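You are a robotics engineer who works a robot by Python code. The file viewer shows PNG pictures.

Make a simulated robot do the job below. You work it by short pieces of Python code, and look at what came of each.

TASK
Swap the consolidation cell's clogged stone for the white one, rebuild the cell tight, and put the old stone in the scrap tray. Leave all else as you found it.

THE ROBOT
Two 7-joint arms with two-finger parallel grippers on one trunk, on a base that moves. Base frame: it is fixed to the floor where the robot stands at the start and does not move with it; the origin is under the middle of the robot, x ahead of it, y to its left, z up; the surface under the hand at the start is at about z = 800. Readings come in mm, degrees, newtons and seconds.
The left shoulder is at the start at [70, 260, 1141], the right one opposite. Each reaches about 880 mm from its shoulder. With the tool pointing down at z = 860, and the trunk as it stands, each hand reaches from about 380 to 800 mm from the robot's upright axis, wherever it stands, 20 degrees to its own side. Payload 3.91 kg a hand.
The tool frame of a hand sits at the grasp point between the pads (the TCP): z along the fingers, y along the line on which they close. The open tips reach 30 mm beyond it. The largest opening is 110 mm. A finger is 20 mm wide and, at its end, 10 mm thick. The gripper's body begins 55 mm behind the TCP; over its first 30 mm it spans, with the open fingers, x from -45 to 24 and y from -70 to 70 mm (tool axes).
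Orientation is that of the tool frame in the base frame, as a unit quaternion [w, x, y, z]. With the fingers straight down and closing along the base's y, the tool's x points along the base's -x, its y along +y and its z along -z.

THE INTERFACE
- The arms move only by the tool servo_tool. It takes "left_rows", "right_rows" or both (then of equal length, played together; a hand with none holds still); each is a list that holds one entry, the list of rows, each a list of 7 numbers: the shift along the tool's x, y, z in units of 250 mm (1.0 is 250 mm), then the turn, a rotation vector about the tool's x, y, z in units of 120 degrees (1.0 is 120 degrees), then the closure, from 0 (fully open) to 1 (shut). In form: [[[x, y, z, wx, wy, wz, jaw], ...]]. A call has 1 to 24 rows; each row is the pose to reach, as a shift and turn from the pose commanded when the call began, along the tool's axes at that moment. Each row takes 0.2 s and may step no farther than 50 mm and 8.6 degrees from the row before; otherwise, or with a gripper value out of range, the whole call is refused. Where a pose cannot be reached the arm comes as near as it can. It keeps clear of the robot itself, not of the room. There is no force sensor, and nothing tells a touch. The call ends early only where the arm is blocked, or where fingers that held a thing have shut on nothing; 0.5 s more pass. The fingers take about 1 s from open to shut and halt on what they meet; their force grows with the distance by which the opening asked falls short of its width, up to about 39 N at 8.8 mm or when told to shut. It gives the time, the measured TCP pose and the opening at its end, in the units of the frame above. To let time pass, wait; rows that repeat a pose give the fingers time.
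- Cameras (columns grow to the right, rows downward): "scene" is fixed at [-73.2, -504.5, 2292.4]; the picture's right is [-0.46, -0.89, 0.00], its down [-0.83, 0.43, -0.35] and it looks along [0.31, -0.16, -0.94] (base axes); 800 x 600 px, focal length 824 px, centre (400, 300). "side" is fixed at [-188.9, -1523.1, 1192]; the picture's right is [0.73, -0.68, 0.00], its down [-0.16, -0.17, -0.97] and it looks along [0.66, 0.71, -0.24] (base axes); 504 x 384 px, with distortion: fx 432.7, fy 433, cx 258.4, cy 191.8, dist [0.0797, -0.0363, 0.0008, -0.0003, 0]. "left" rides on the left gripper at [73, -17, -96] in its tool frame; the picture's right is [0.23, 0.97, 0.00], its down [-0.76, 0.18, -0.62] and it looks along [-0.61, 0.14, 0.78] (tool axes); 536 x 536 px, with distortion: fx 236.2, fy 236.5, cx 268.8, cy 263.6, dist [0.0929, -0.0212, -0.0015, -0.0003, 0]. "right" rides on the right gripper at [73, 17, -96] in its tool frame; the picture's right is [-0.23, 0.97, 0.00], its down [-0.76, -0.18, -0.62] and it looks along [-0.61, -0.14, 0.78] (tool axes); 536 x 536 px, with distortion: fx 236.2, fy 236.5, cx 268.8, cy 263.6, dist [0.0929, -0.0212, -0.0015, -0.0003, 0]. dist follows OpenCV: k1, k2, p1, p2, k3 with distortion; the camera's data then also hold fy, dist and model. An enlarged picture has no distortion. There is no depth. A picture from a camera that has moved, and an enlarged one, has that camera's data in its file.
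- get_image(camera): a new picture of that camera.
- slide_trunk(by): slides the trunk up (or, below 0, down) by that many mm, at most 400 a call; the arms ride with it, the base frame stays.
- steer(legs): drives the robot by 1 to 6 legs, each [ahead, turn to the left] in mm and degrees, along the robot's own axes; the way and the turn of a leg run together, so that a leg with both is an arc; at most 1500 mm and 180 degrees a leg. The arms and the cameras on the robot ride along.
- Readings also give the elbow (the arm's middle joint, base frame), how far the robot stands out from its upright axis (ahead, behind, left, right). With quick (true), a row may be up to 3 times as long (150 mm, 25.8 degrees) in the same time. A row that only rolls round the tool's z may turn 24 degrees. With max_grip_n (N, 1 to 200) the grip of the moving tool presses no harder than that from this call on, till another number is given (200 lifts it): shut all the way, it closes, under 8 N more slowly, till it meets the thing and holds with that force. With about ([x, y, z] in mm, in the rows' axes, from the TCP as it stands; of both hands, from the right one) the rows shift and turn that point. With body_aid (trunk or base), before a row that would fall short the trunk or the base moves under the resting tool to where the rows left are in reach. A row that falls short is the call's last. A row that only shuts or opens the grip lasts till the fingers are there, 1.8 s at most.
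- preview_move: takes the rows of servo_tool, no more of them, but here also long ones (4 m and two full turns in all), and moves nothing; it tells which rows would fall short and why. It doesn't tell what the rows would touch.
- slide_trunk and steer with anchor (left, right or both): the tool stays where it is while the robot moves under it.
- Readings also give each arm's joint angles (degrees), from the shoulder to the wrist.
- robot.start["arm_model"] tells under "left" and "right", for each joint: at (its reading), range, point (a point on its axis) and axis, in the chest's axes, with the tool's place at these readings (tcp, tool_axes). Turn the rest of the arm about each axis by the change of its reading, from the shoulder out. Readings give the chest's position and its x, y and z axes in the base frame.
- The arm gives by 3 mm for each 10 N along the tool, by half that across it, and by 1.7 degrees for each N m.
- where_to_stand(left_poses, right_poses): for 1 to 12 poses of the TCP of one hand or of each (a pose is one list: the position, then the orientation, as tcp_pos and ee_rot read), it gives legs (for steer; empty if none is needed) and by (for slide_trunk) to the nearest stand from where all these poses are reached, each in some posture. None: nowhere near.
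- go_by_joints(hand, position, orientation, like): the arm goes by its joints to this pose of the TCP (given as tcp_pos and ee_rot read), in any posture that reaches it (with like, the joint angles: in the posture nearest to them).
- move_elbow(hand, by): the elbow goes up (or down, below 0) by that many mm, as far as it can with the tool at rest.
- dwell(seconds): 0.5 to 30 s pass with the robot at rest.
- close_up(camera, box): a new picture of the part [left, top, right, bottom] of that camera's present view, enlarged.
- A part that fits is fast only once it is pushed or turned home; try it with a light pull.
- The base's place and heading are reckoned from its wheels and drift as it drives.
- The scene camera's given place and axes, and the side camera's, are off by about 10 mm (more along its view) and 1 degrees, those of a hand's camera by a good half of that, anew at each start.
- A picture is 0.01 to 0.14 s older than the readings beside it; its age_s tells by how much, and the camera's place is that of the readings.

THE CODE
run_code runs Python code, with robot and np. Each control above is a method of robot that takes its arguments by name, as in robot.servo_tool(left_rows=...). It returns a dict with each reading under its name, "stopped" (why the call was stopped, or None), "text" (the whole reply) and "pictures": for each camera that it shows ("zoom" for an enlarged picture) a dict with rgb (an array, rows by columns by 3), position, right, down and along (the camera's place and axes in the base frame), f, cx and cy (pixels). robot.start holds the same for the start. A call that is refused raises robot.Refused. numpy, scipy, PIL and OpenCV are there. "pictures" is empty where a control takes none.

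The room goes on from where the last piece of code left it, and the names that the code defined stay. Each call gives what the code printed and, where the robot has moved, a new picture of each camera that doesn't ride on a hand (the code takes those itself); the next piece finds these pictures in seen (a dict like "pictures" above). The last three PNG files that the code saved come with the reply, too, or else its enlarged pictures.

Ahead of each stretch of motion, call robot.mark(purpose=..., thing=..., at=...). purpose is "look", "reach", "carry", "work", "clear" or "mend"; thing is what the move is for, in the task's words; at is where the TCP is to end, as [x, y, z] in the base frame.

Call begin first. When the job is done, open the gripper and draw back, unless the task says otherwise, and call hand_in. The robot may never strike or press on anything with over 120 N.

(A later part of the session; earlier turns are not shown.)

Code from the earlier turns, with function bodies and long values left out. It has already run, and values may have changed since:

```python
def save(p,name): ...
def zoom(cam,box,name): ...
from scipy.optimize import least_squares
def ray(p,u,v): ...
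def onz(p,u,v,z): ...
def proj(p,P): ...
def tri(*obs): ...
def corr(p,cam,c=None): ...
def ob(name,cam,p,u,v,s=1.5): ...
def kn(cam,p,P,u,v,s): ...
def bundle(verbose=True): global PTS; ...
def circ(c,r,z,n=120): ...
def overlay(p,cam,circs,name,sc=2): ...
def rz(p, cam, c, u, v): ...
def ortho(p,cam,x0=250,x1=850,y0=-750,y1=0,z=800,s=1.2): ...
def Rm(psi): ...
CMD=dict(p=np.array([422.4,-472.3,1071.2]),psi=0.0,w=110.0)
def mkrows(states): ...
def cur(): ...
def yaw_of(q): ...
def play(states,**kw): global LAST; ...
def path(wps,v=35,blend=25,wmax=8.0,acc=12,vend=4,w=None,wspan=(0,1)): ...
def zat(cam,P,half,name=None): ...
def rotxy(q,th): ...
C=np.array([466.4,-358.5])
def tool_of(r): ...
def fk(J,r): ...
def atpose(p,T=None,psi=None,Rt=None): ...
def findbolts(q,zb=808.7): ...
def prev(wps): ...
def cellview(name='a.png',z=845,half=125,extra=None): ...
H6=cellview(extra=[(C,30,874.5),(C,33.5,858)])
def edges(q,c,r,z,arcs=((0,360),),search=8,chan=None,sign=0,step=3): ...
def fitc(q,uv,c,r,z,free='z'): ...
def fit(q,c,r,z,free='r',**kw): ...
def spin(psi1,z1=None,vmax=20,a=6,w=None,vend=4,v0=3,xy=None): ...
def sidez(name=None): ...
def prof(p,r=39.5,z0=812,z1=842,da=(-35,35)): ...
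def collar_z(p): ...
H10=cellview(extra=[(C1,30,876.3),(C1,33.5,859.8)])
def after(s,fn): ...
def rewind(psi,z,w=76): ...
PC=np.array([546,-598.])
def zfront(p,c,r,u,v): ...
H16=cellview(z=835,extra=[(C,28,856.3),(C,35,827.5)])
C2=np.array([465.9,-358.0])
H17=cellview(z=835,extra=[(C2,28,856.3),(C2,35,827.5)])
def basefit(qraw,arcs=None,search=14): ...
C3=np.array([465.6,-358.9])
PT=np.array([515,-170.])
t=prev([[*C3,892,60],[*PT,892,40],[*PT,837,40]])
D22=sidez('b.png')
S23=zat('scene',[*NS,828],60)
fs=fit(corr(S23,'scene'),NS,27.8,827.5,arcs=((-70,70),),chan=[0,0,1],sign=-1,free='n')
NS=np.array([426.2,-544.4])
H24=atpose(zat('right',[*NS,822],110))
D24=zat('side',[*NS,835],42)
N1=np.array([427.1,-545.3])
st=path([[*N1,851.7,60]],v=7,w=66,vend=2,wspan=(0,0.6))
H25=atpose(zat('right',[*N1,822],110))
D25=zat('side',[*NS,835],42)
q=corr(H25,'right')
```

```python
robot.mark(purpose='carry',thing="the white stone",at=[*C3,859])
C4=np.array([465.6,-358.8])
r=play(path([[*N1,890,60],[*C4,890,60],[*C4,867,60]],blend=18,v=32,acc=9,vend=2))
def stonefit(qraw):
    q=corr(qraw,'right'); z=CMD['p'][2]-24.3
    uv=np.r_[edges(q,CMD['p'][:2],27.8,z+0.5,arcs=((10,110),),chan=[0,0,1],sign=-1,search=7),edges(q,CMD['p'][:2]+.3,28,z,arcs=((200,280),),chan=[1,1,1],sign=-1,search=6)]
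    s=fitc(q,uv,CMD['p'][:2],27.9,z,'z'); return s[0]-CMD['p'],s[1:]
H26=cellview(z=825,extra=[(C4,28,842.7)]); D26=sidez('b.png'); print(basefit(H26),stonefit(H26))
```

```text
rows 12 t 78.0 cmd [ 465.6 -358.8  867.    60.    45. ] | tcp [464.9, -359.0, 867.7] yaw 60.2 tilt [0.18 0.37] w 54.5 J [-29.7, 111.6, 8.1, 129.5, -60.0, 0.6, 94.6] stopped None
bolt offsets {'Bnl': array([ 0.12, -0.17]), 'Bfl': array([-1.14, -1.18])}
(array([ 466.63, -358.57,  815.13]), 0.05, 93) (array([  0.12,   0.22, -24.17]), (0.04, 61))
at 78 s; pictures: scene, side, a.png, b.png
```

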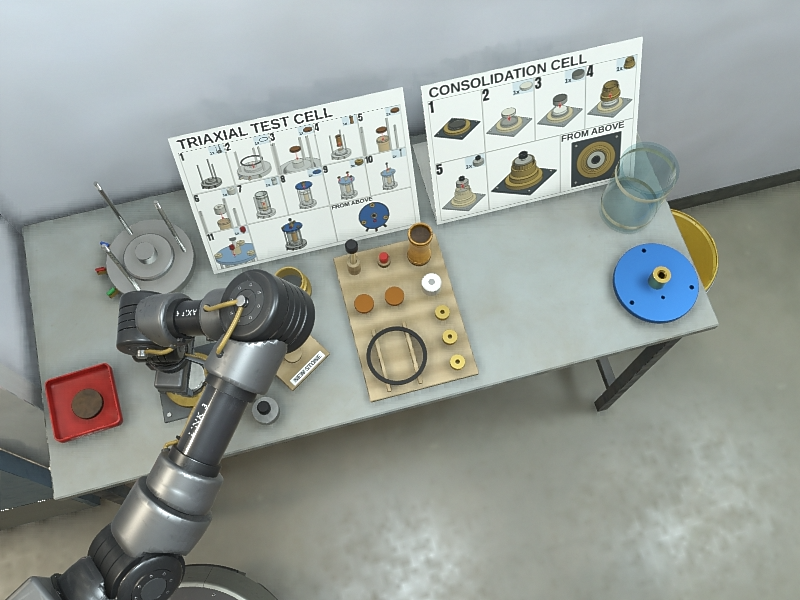

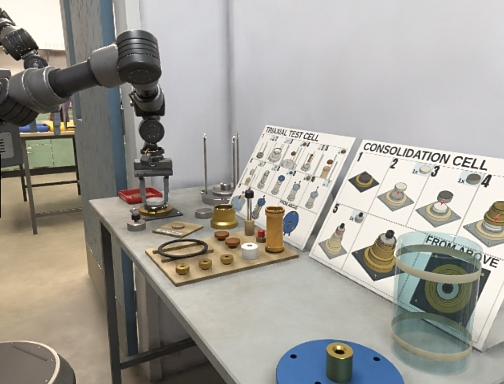

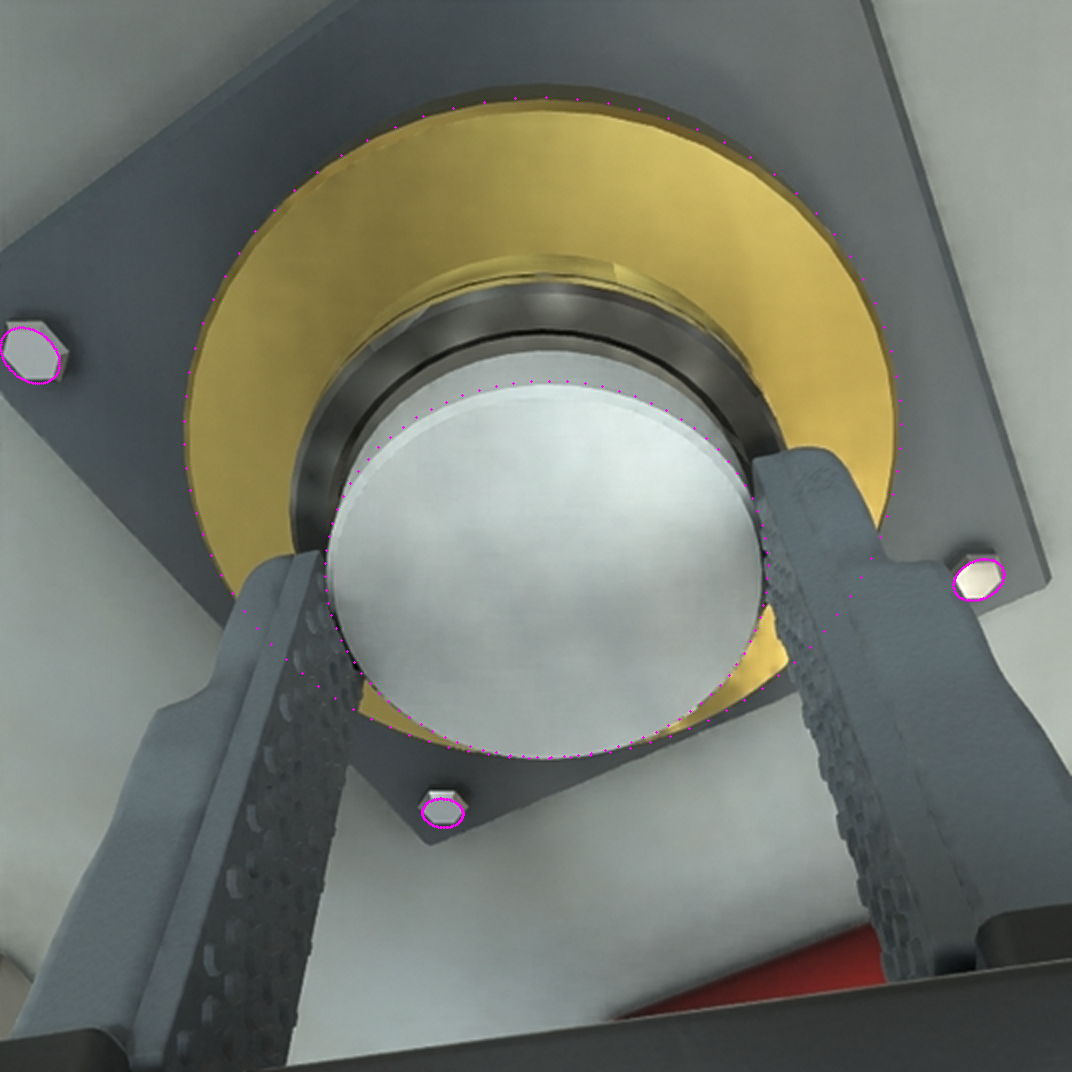

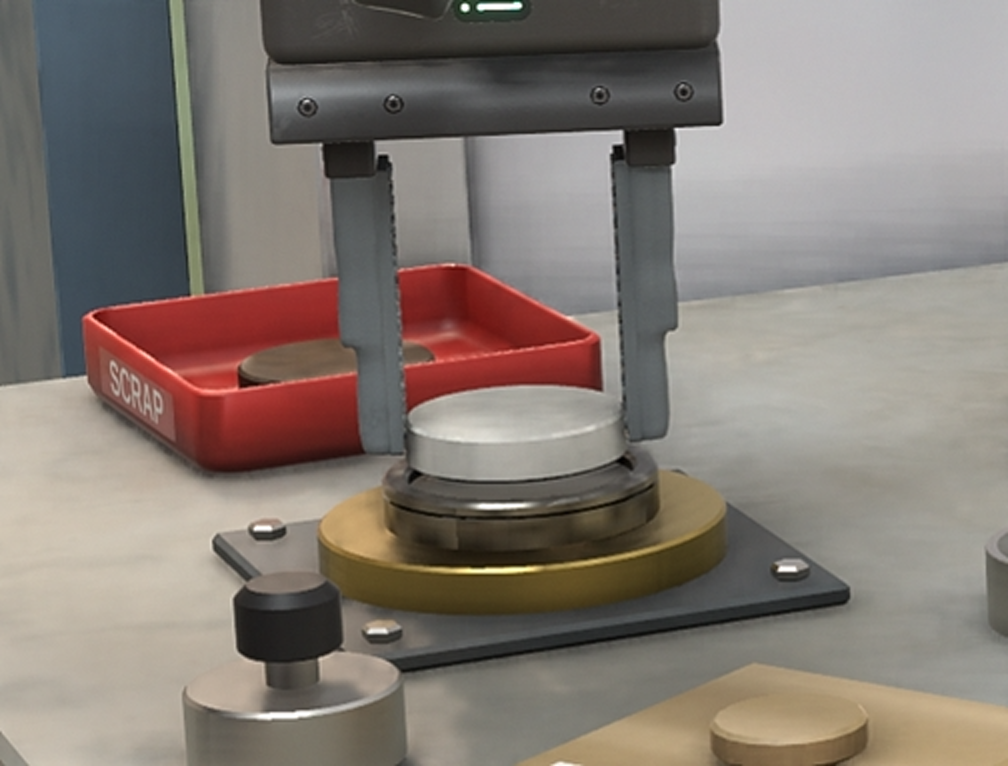

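```python
C5=np.array([466.3,-358.8])
r=play([np.r_[C5,z,60,45] for z in (865,862,859.5,857.6)])
H27=cellview(z=825,extra=[(C5,28,835.3)]); D27=sidez(); overlay(D27,'side',[(C,28,835.3)],'b.png'); print(basefit(H27),stonefit(H27))
```

```text
rows 4 t 79.1 cmd [ 466.3 -358.8  857.6   60.    45. ] | tcp [464.9, -357.5, 859.7] yaw 60.2 tilt [0.24 0.27] w 54.5 J [-31.8, 111.6, 8.5, 128.9, -58.9, -0.6, 94.3] stopped None
bolt offsets {'Bnl': array([ 0.49, -1.64]), 'Bfl': array([-2.47, -2.33])}
(array([ 466.7 , -358.66,  813.3 ]), 0.04, 93) (array([  0.28,   0.13, -24.17]), (0.03, 61))
at 79 s; pictures: scene, side, a.png, b.png
```

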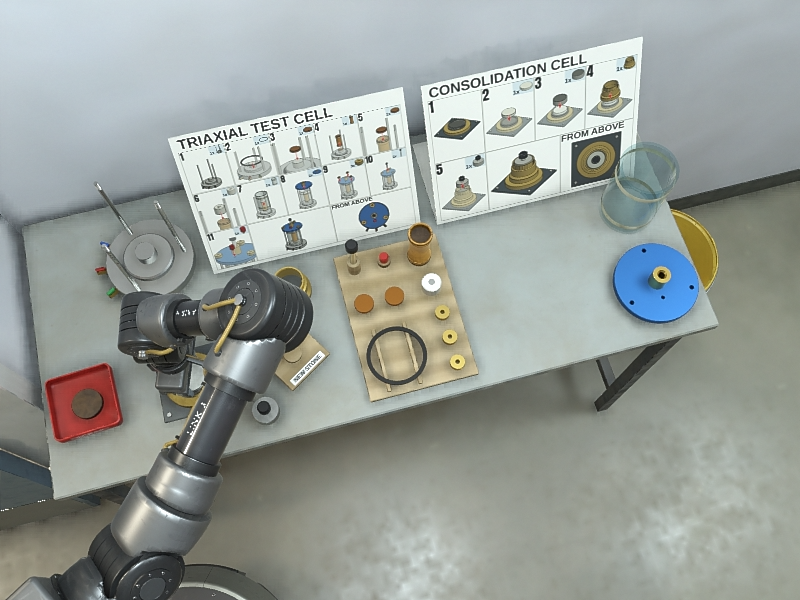

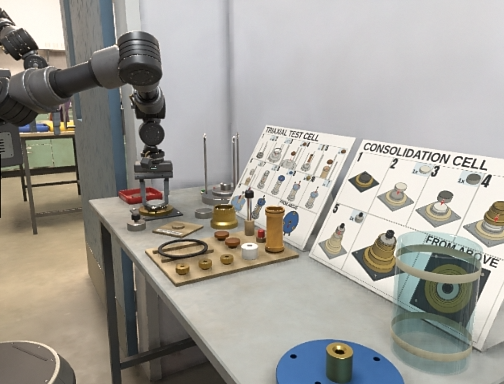

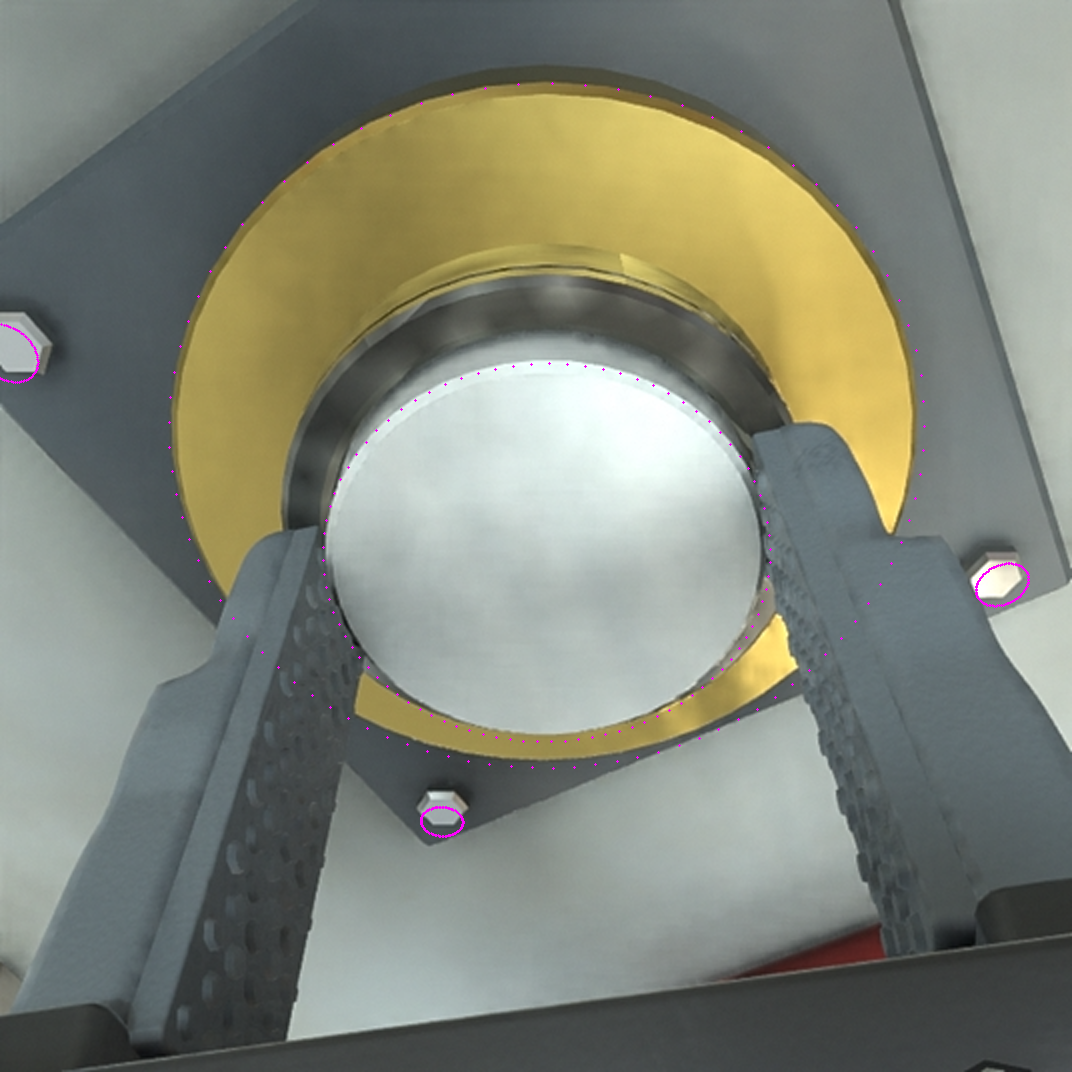

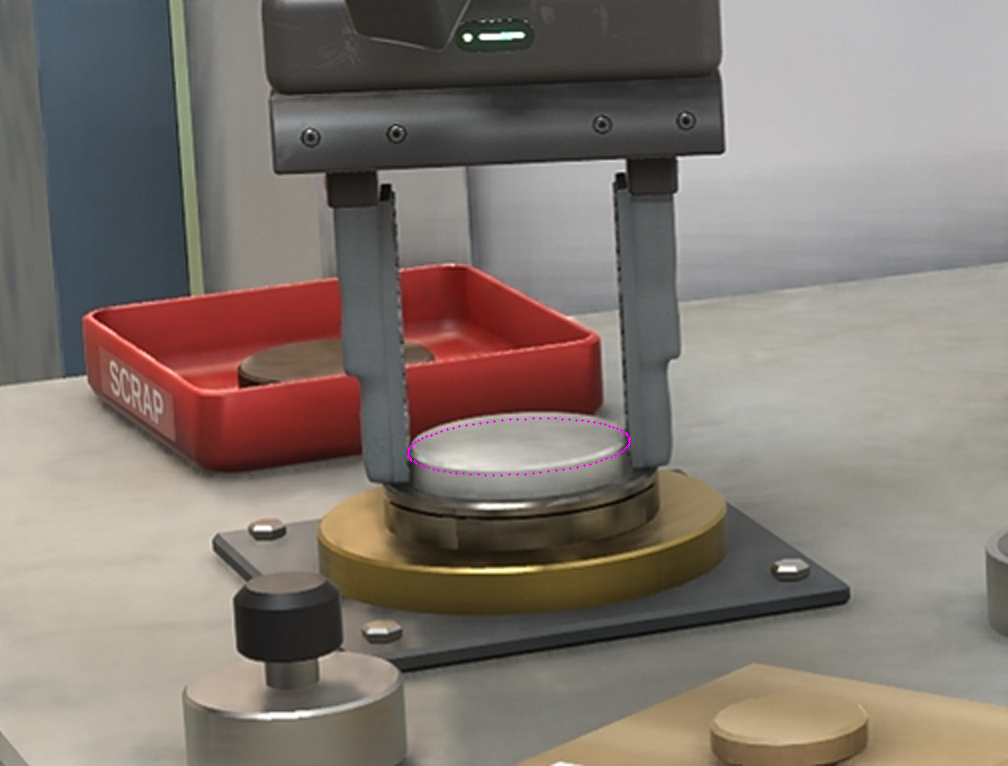

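```python
r=play([np.r_[C5,859.3,60,45],np.r_[C5,859.3,60,74]])
H28=cellview(z=825,name='c.png'); print(basefit(H28),stonefit(H28))
PB1=np.array([555.6,-487.2])
robot.mark(purpose='reach',thing="the consolidation cell's specimen ring",at=[*PB1,834])
r=play(path([[*C5,890,60],[*PB1,880,60],[*PB1,836,60]],blend=18,v=32,acc=10,vend=2))
def ringfit(qraw,c,z,search=7):
    q=corr(qraw,'right')
    uv=np.r_[edges(q,c,25,z,arcs=((0,360),),search=search)]
    return fitc(q,uv,c,25,z,'z')
H29=atpose(zat('right',[*PB1,812],110)); overlay(H29,'right',[(PB1,28,819.6),(PB1,25,820)],'a.png'); D29=sidez('b.png')
print(ringfit(H29,PB1,820), ringfit(H17,C2,857),ringfit(H16,[465.5,-357.4],856.3,5))
```

```text
rows 2 t 79.8 cmd [ 466.3 -358.8  859.3   60.    74. ] | tcp [465.2, -357.7, 859.4] yaw 60.2 tilt [0.18 0.37] w 73.6 J [-31.7, 111.6, 8.5, 129.0, -58.9, -0.5, 94.3] stopped None
bolt offsets {'Bfl': array([-1.4 , -0.84])}
(array([ 466.29, -358.47,  815.57]), 0.04, 89) (array([  0.01,   0.31, -23.83]), (0.05, 61))
rows 11 t 82.4 cmd [ 555.6 -487.2  836.    60.    74. ] | tcp [555.0, -484.9, 836.4] yaw 60.2 tilt [0.18 0.37] w 73.6 J [-36.9, 109.4, 4.9, 95.4, -55.0, 12.6, 64.4] stopped None
(array([ 555.45, -488.12,  818.77]), 0.12, 118) (array([ 465.6 , -358.33,  858.05]), 0.1, 120) (array([ 464.81, -358.03,  857.35]), 0.05, 120)
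at 82 s; pictures: scene, side, c.png, a.png, b.png
```

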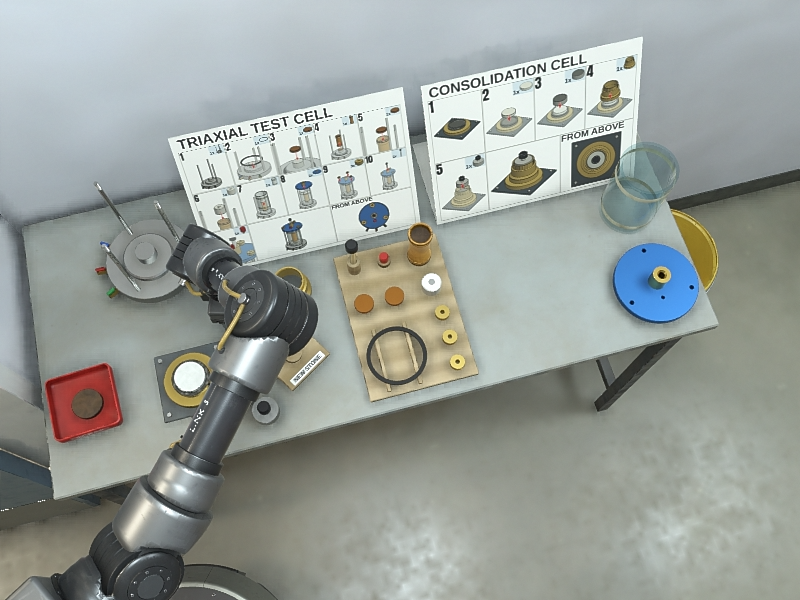

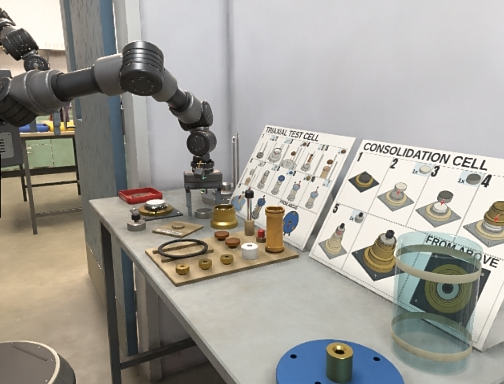

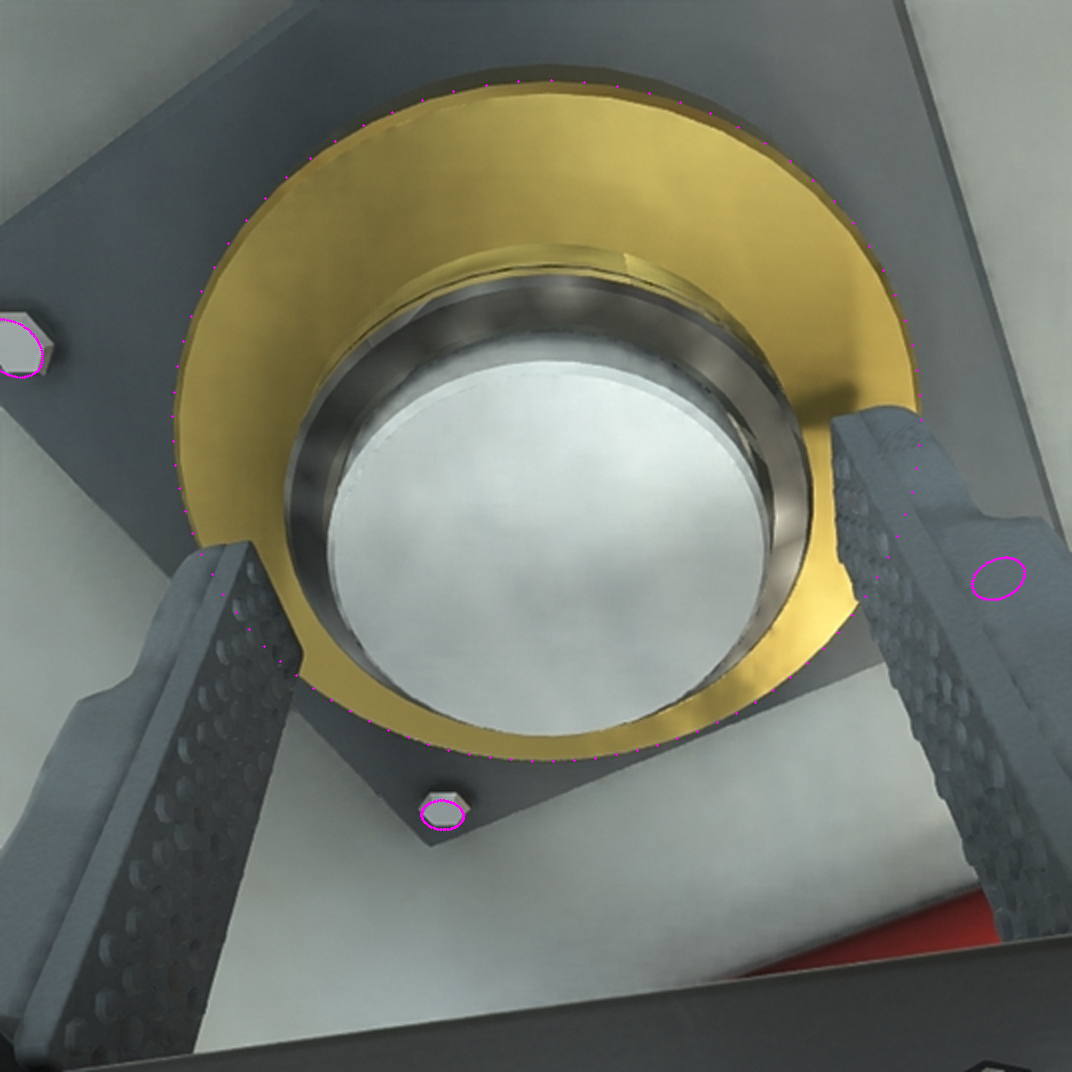

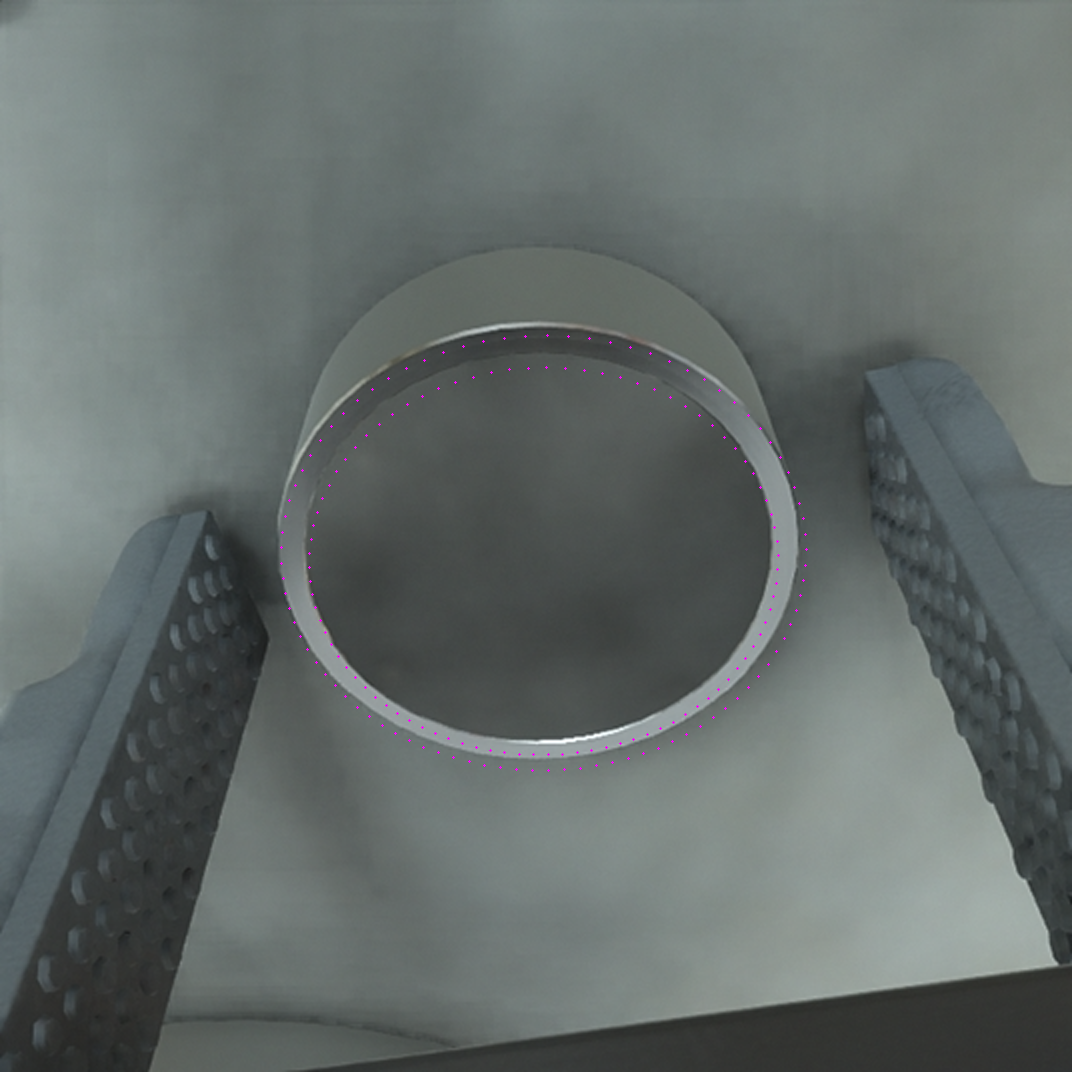

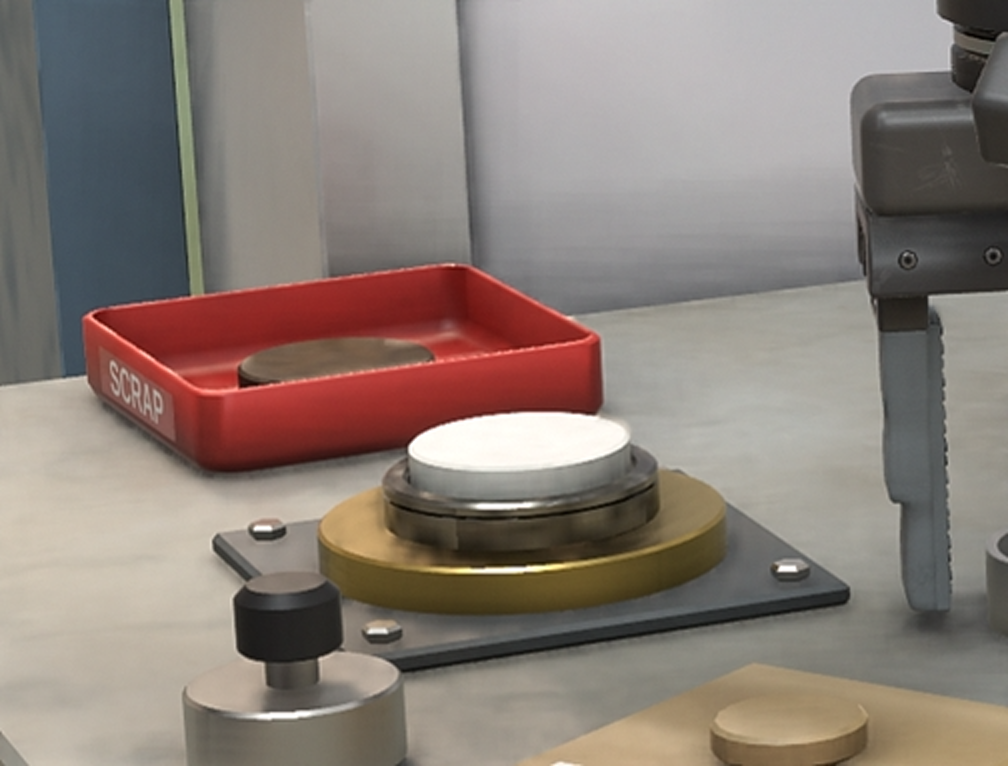

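```python
PB2=np.array([555.9,-487.9])
r=play([np.r_[PB2,834.5,60,66],np.r_[PB2,834.5,60,45]])
assert 53<r['right_gripper_width']<57
robot.mark(purpose='carry',thing="the consolidation cell's specimen ring",at=[*C5,871])
C6=np.array([466.0,-358.7])
r=play(path([[*PB2,895,60],[*C6,900,60],[*C6,875,60]],blend=18,v=32,acc=9,vend=2))
H30=cellview(z=835); D30=sidez('b.png'); print(basefit(H30))
def ringfit2(qraw,c,z,search=7):
    q=corr(qraw,'right')
    uv=np.r_[edges(q,c,25.2,z,arcs=((0,360),),search=search,chan=[1,1,1],sign=1)]
    return fitc(q,uv,c,25.2,z,'z')
f=ringfit2(H30,C6,859.5); print(f,'| ref',ringfit2(H16,[465.5,-357.4],856.3,5),basefit(H16))
overlay(H30,'right',[(f[0][:2],25.2,f[0][2]),(f[0][:2],28,f[0][2]-19.6)],'a.png')
```

```text
rows 2 t 84.4 cmd [ 555.9 -487.9  834.5   60.    45. ] | tcp [556.2, -486.4, 835.3] yaw 60.3 tilt [0.18 0.37] w 55.2 J [-37.2, 109.5, 5.0, 95.0, -54.7, 12.8, 64.2] stopped None
rows 12 t 87.5 cmd [ 466.  -358.7  875.    60.    45. ] | tcp [465.8, -358.4, 874.9] yaw 60.3 tilt [-0.02  0.26] w 55.2 J [-28.1, 111.9, 8.2, 129.8, -61.0, 1.7, 95.1] stopped None
bolt offsets {'Bnl': array([ 0.03, -0.48]), 'Bfr': array([-0.62, -0.44])}
(array([ 466.51, -358.93,  815.07]), 0.05, 93)
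(array([ 466.25, -358.39,  858.3 ]), 0.08, 114) | ref (array([ 465.19, -357.6 ,  856.35]), 0.05, 120) (array([ 465.64, -357.26,  815.9 ]), 0.04, 93)
at 87 s; pictures: scene, side, b.png, a.png
```

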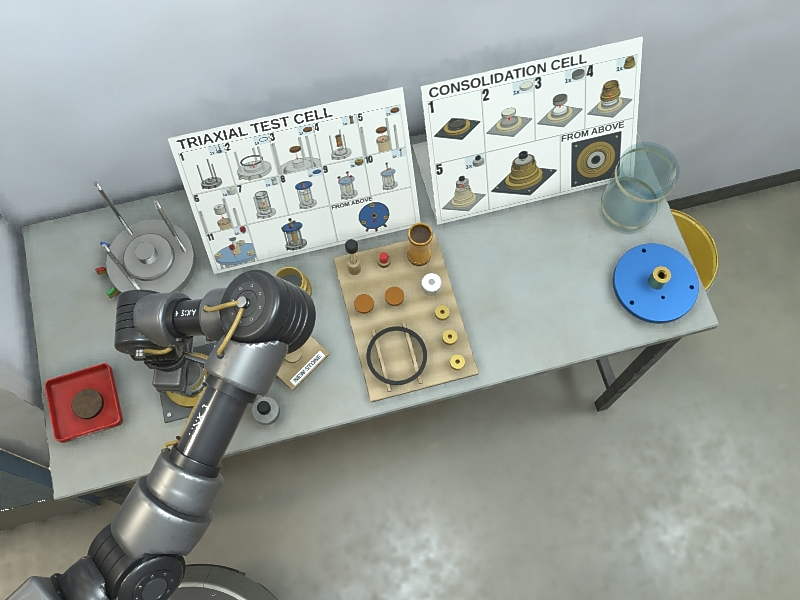

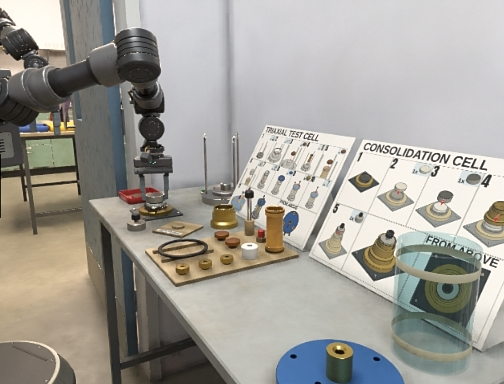

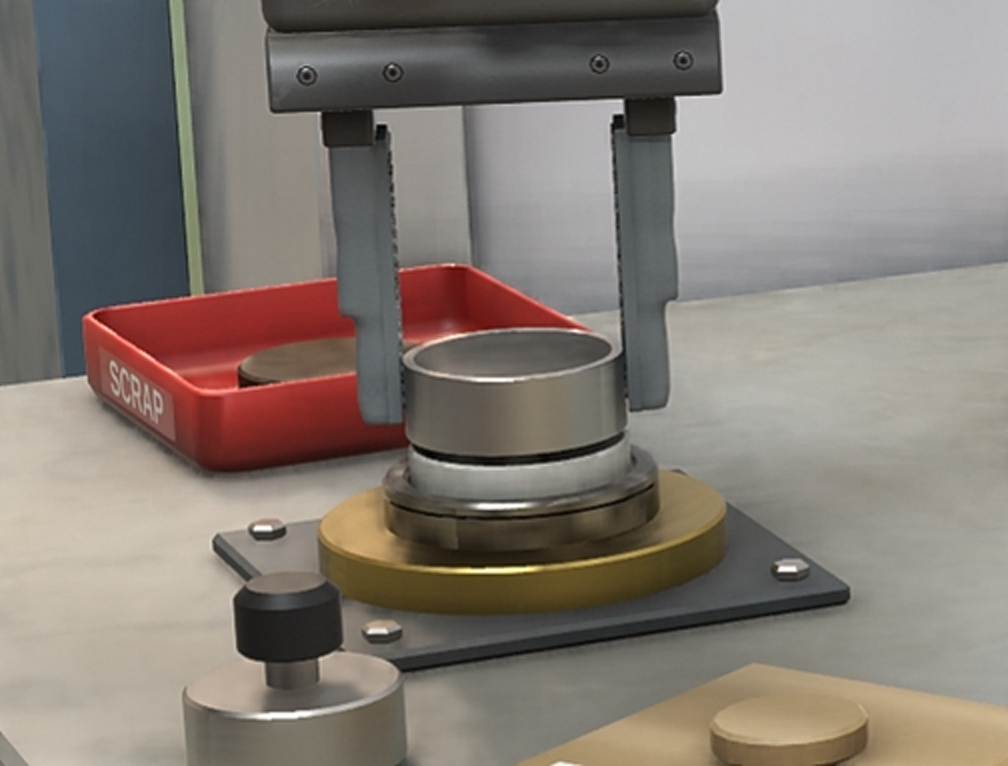

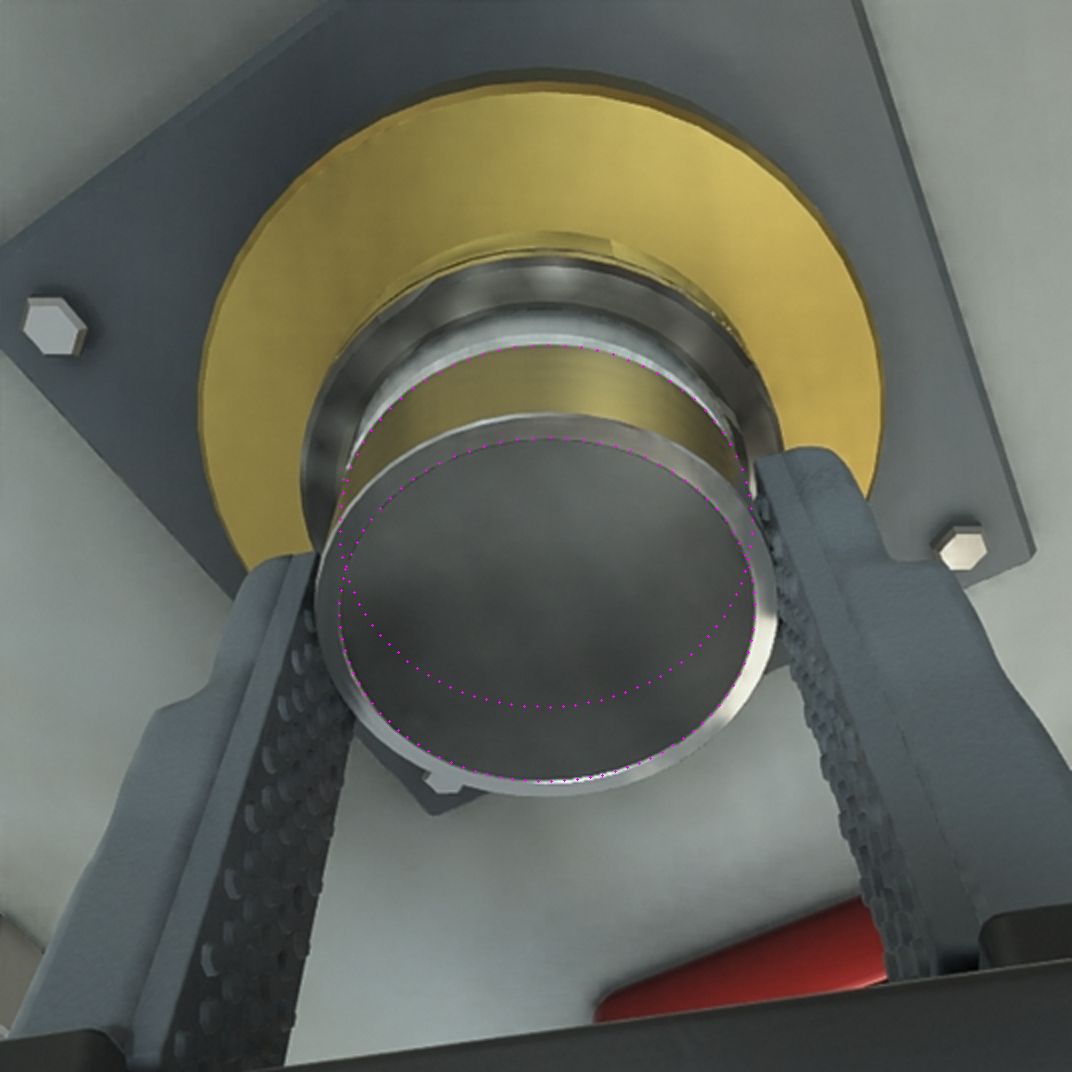

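```python
C7=np.array([466.0,-359.3])
r=play([np.r_[C7,z,60,45] for z in (874,872.6,871.4)])
H31=cellview(z=835); D31=sidez('b.png'); b=basefit(H31); f=ringfit2(H31,C7,854.8); print(b,f,f[0]-b[0])
```

```text
rows 3 t 89.1 cmd [ 466.  -359.3  871.4   60.    45. ] | tcp [464.5, -358.4, 873.5] yaw 60.3 tilt [0.08 0.31] w 55.2 J [-28.3, 111.4, 7.9, 129.7, -60.9, 1.2, 94.7] stopped None
bolt offsets {'Bnl': array([ 0.37, -0.74])}
(array([ 467.12, -358.71,  814.53]), 0.04, 93) (array([ 466.28, -358.98,  854.7 ]), 0.09, 118) [-0.84 -0.27 40.17]
at 89 s; pictures: scene, side, a.png, b.png
```

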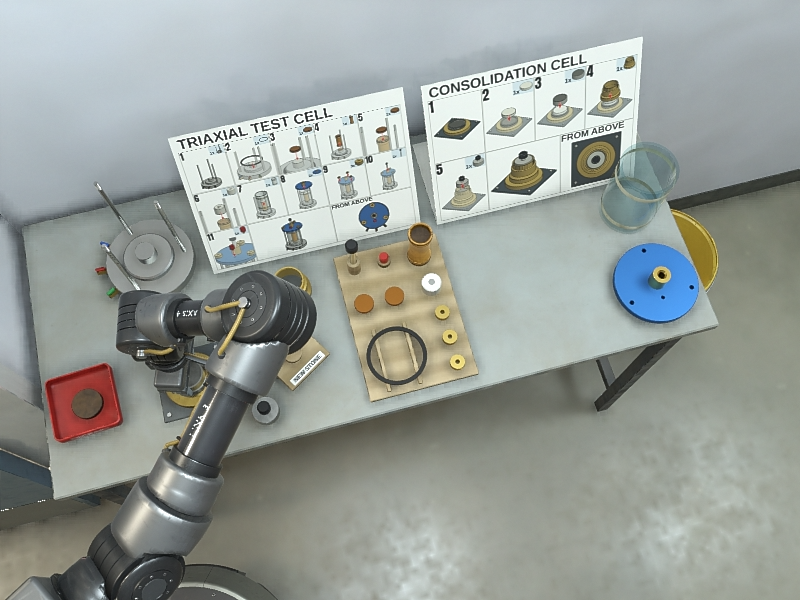

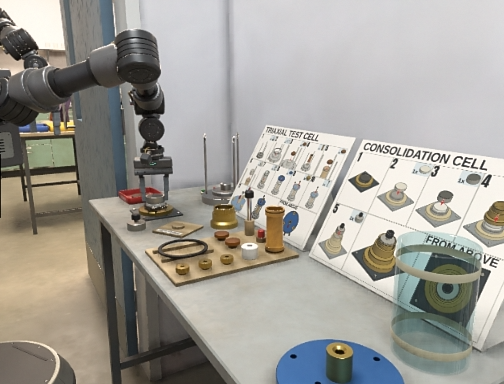

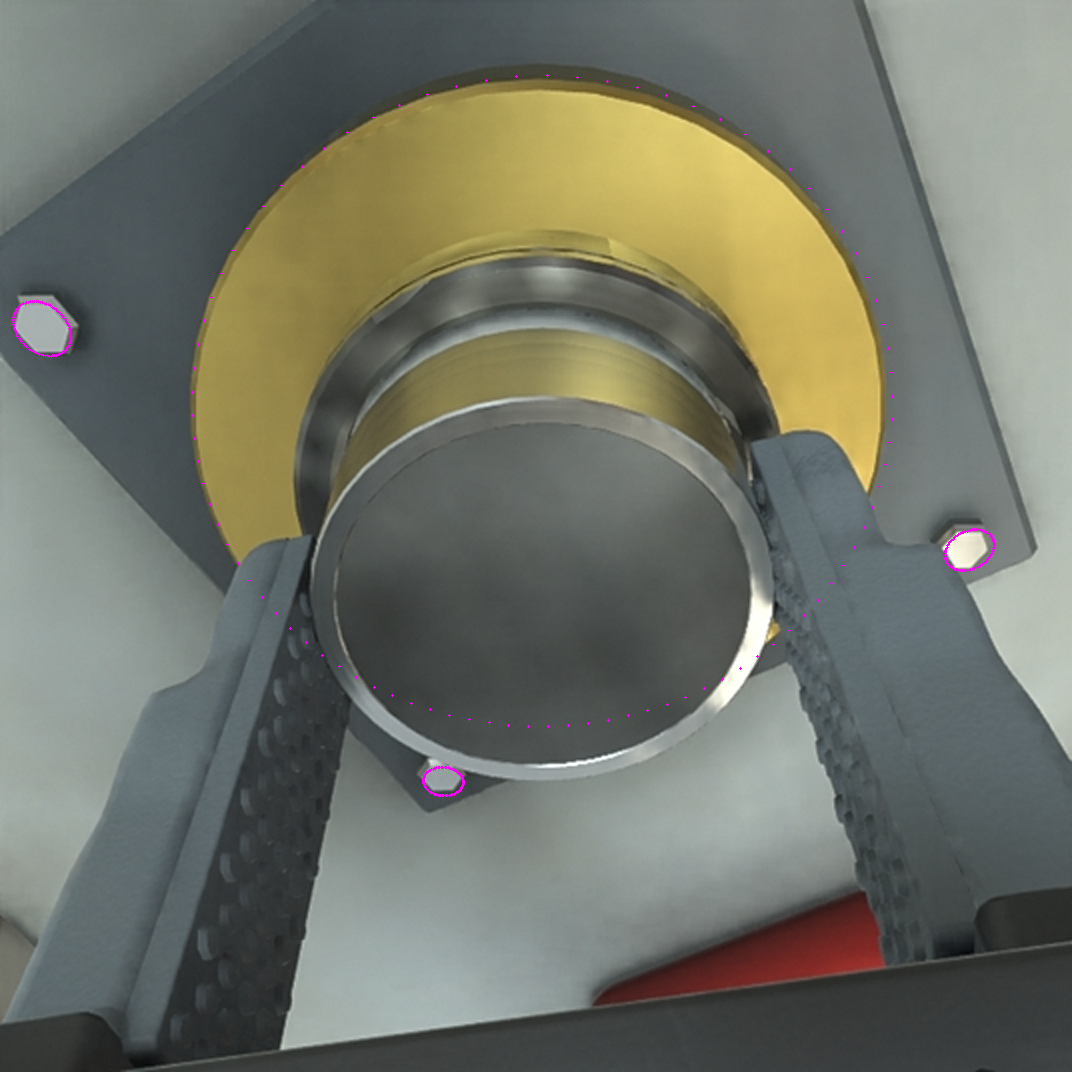

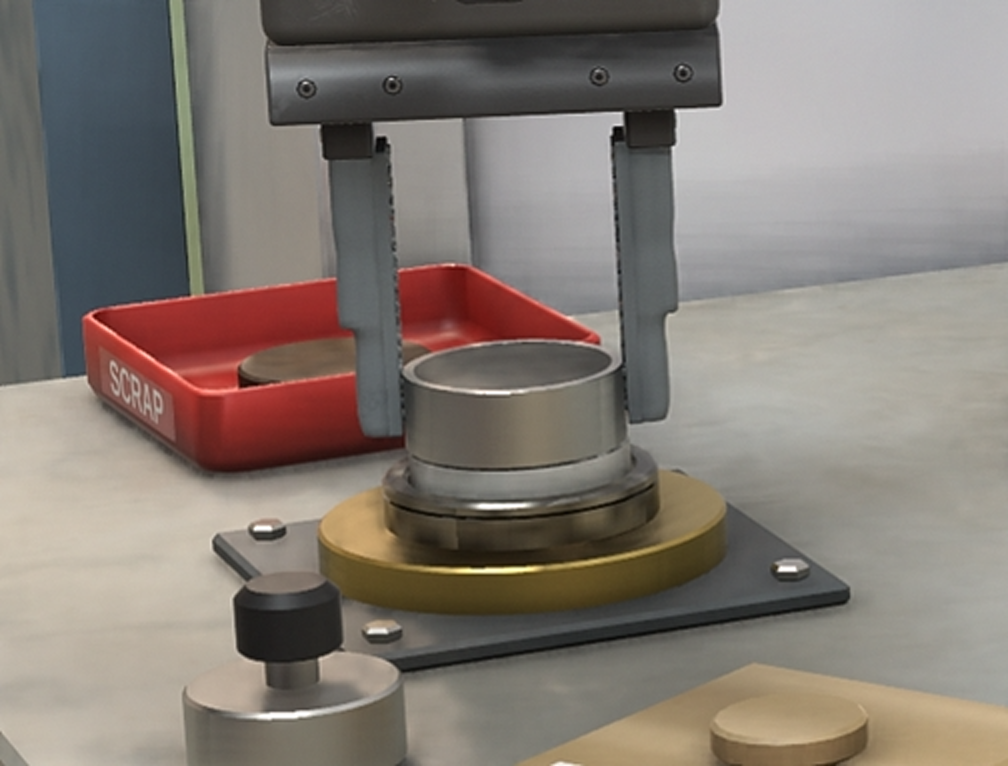

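```python
r=play([np.r_[C7,872.0,60,76]])
H32=cellview(z=835,name='c.png'); b=basefit(H32); f=ringfit2(H32,b[0][:2]-[.7,.3],b[0][2]+40.3); print(b,f,f[0]-b[0])
robot.mark(purpose='reach',thing="the consolidation cell's brass collar",at=[*PC,872.3])
r=play(path([[*C7,925,60],[*PC,925,130],[*PC,876,130]],blend=28,v=38,acc=13,vend=2,w=80),max_grip_n=200)
def collarfit(qraw,c,z,search=8):
    q=corr(qraw,'right'); d=q['position'][:2]-c; a=np.degrees(np.arctan2(d[1],d[0]))
    uv=edges(q,c,26.0,z-0.8,arcs=((a-45,a+45),),chan=[1,.5,-1.5],sign=1,search=search,step=2)
    uv2=edges(q,c,29.4,z-0.3,arcs=((a+125,a+235),),chan=[1,.5,-1.5],sign=-1,search=search,step=2)
    o=q['position']; D1=np.array([ray(q,*p)[1] for p in uv]); D2=np.array([ray(q,*p)[1] for p in uv2])
    def res(x):
        P1=o+D1*((x[2]-.8-o[2])/D1[:,2])[:,None]; P2=o+D2*((x[2]-.3-o[2])/D2[:,2])[:,None]
        return np.r_[np.linalg.norm(P1[:,:2]-x[:2],axis=1)-26.0,np.linalg.norm(P2[:,:2]-x[:2],axis=1)-29.4]
    s=least_squares(res,[*c,z],loss='cauchy',f_scale=0.2); return s.x,round(float(np.median(np.abs(s.fun))),2)
H33=atpose(zat('right',[*PC,835],125)); D33=sidez('b.png')
f=collarfit(H33,PC,855,10); print(f); overlay(H33,'right',[(f[0][:2],29.4,f[0][2]-.3),(f[0][:2],26,f[0][2]-.8)],'a.png')
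for Hh,z in((H6,874.5),(H10,876.5)):
    b=basefit(Hh); f=collarfit(Hh,b[0][:2],z); print('ref',f,f[0]-b[0])
```

```text
rows 1 t 89.6 cmd [ 466.  -359.3  872.    60.    76. ] | tcp [464.6, -358.8, 873.2] yaw 60.3 tilt [0.08 0.31] w 76.0 J [-28.3, 111.4, 7.9, 129.6, -60.9, 1.2, 94.6] stopped None
bolt offsets {}
(array([ 467.03, -358.3 ,  815.69]), 0.04, 92) (array([ 466.12, -358.77,  855.85]), 0.06, 120) [-0.91 -0.47 40.16]
rows 15 t 93.1 cmd [ 546. -598.  876.  130.   80.] | tcp [547.0, -597.8, 874.4] yaw 130.0 tilt [0.1  0.21] w 78.7 J [-23.0, 110.9, -15.2, 79.8, -53.5, 25.8, -22.1] stopped None
(array([ 546.21, -601.18,  860.98]), 0.14)
ref (array([ 466.36, -359.47,  873.32]), 0.05) [ 0.15  0.08 58.96]
ref (array([ 466.24, -357.99,  876.41]), 0.05) [ 0.07  0.32 61.01]
at 93 s; pictures: scene, side, c.png, b.png, a.png
```

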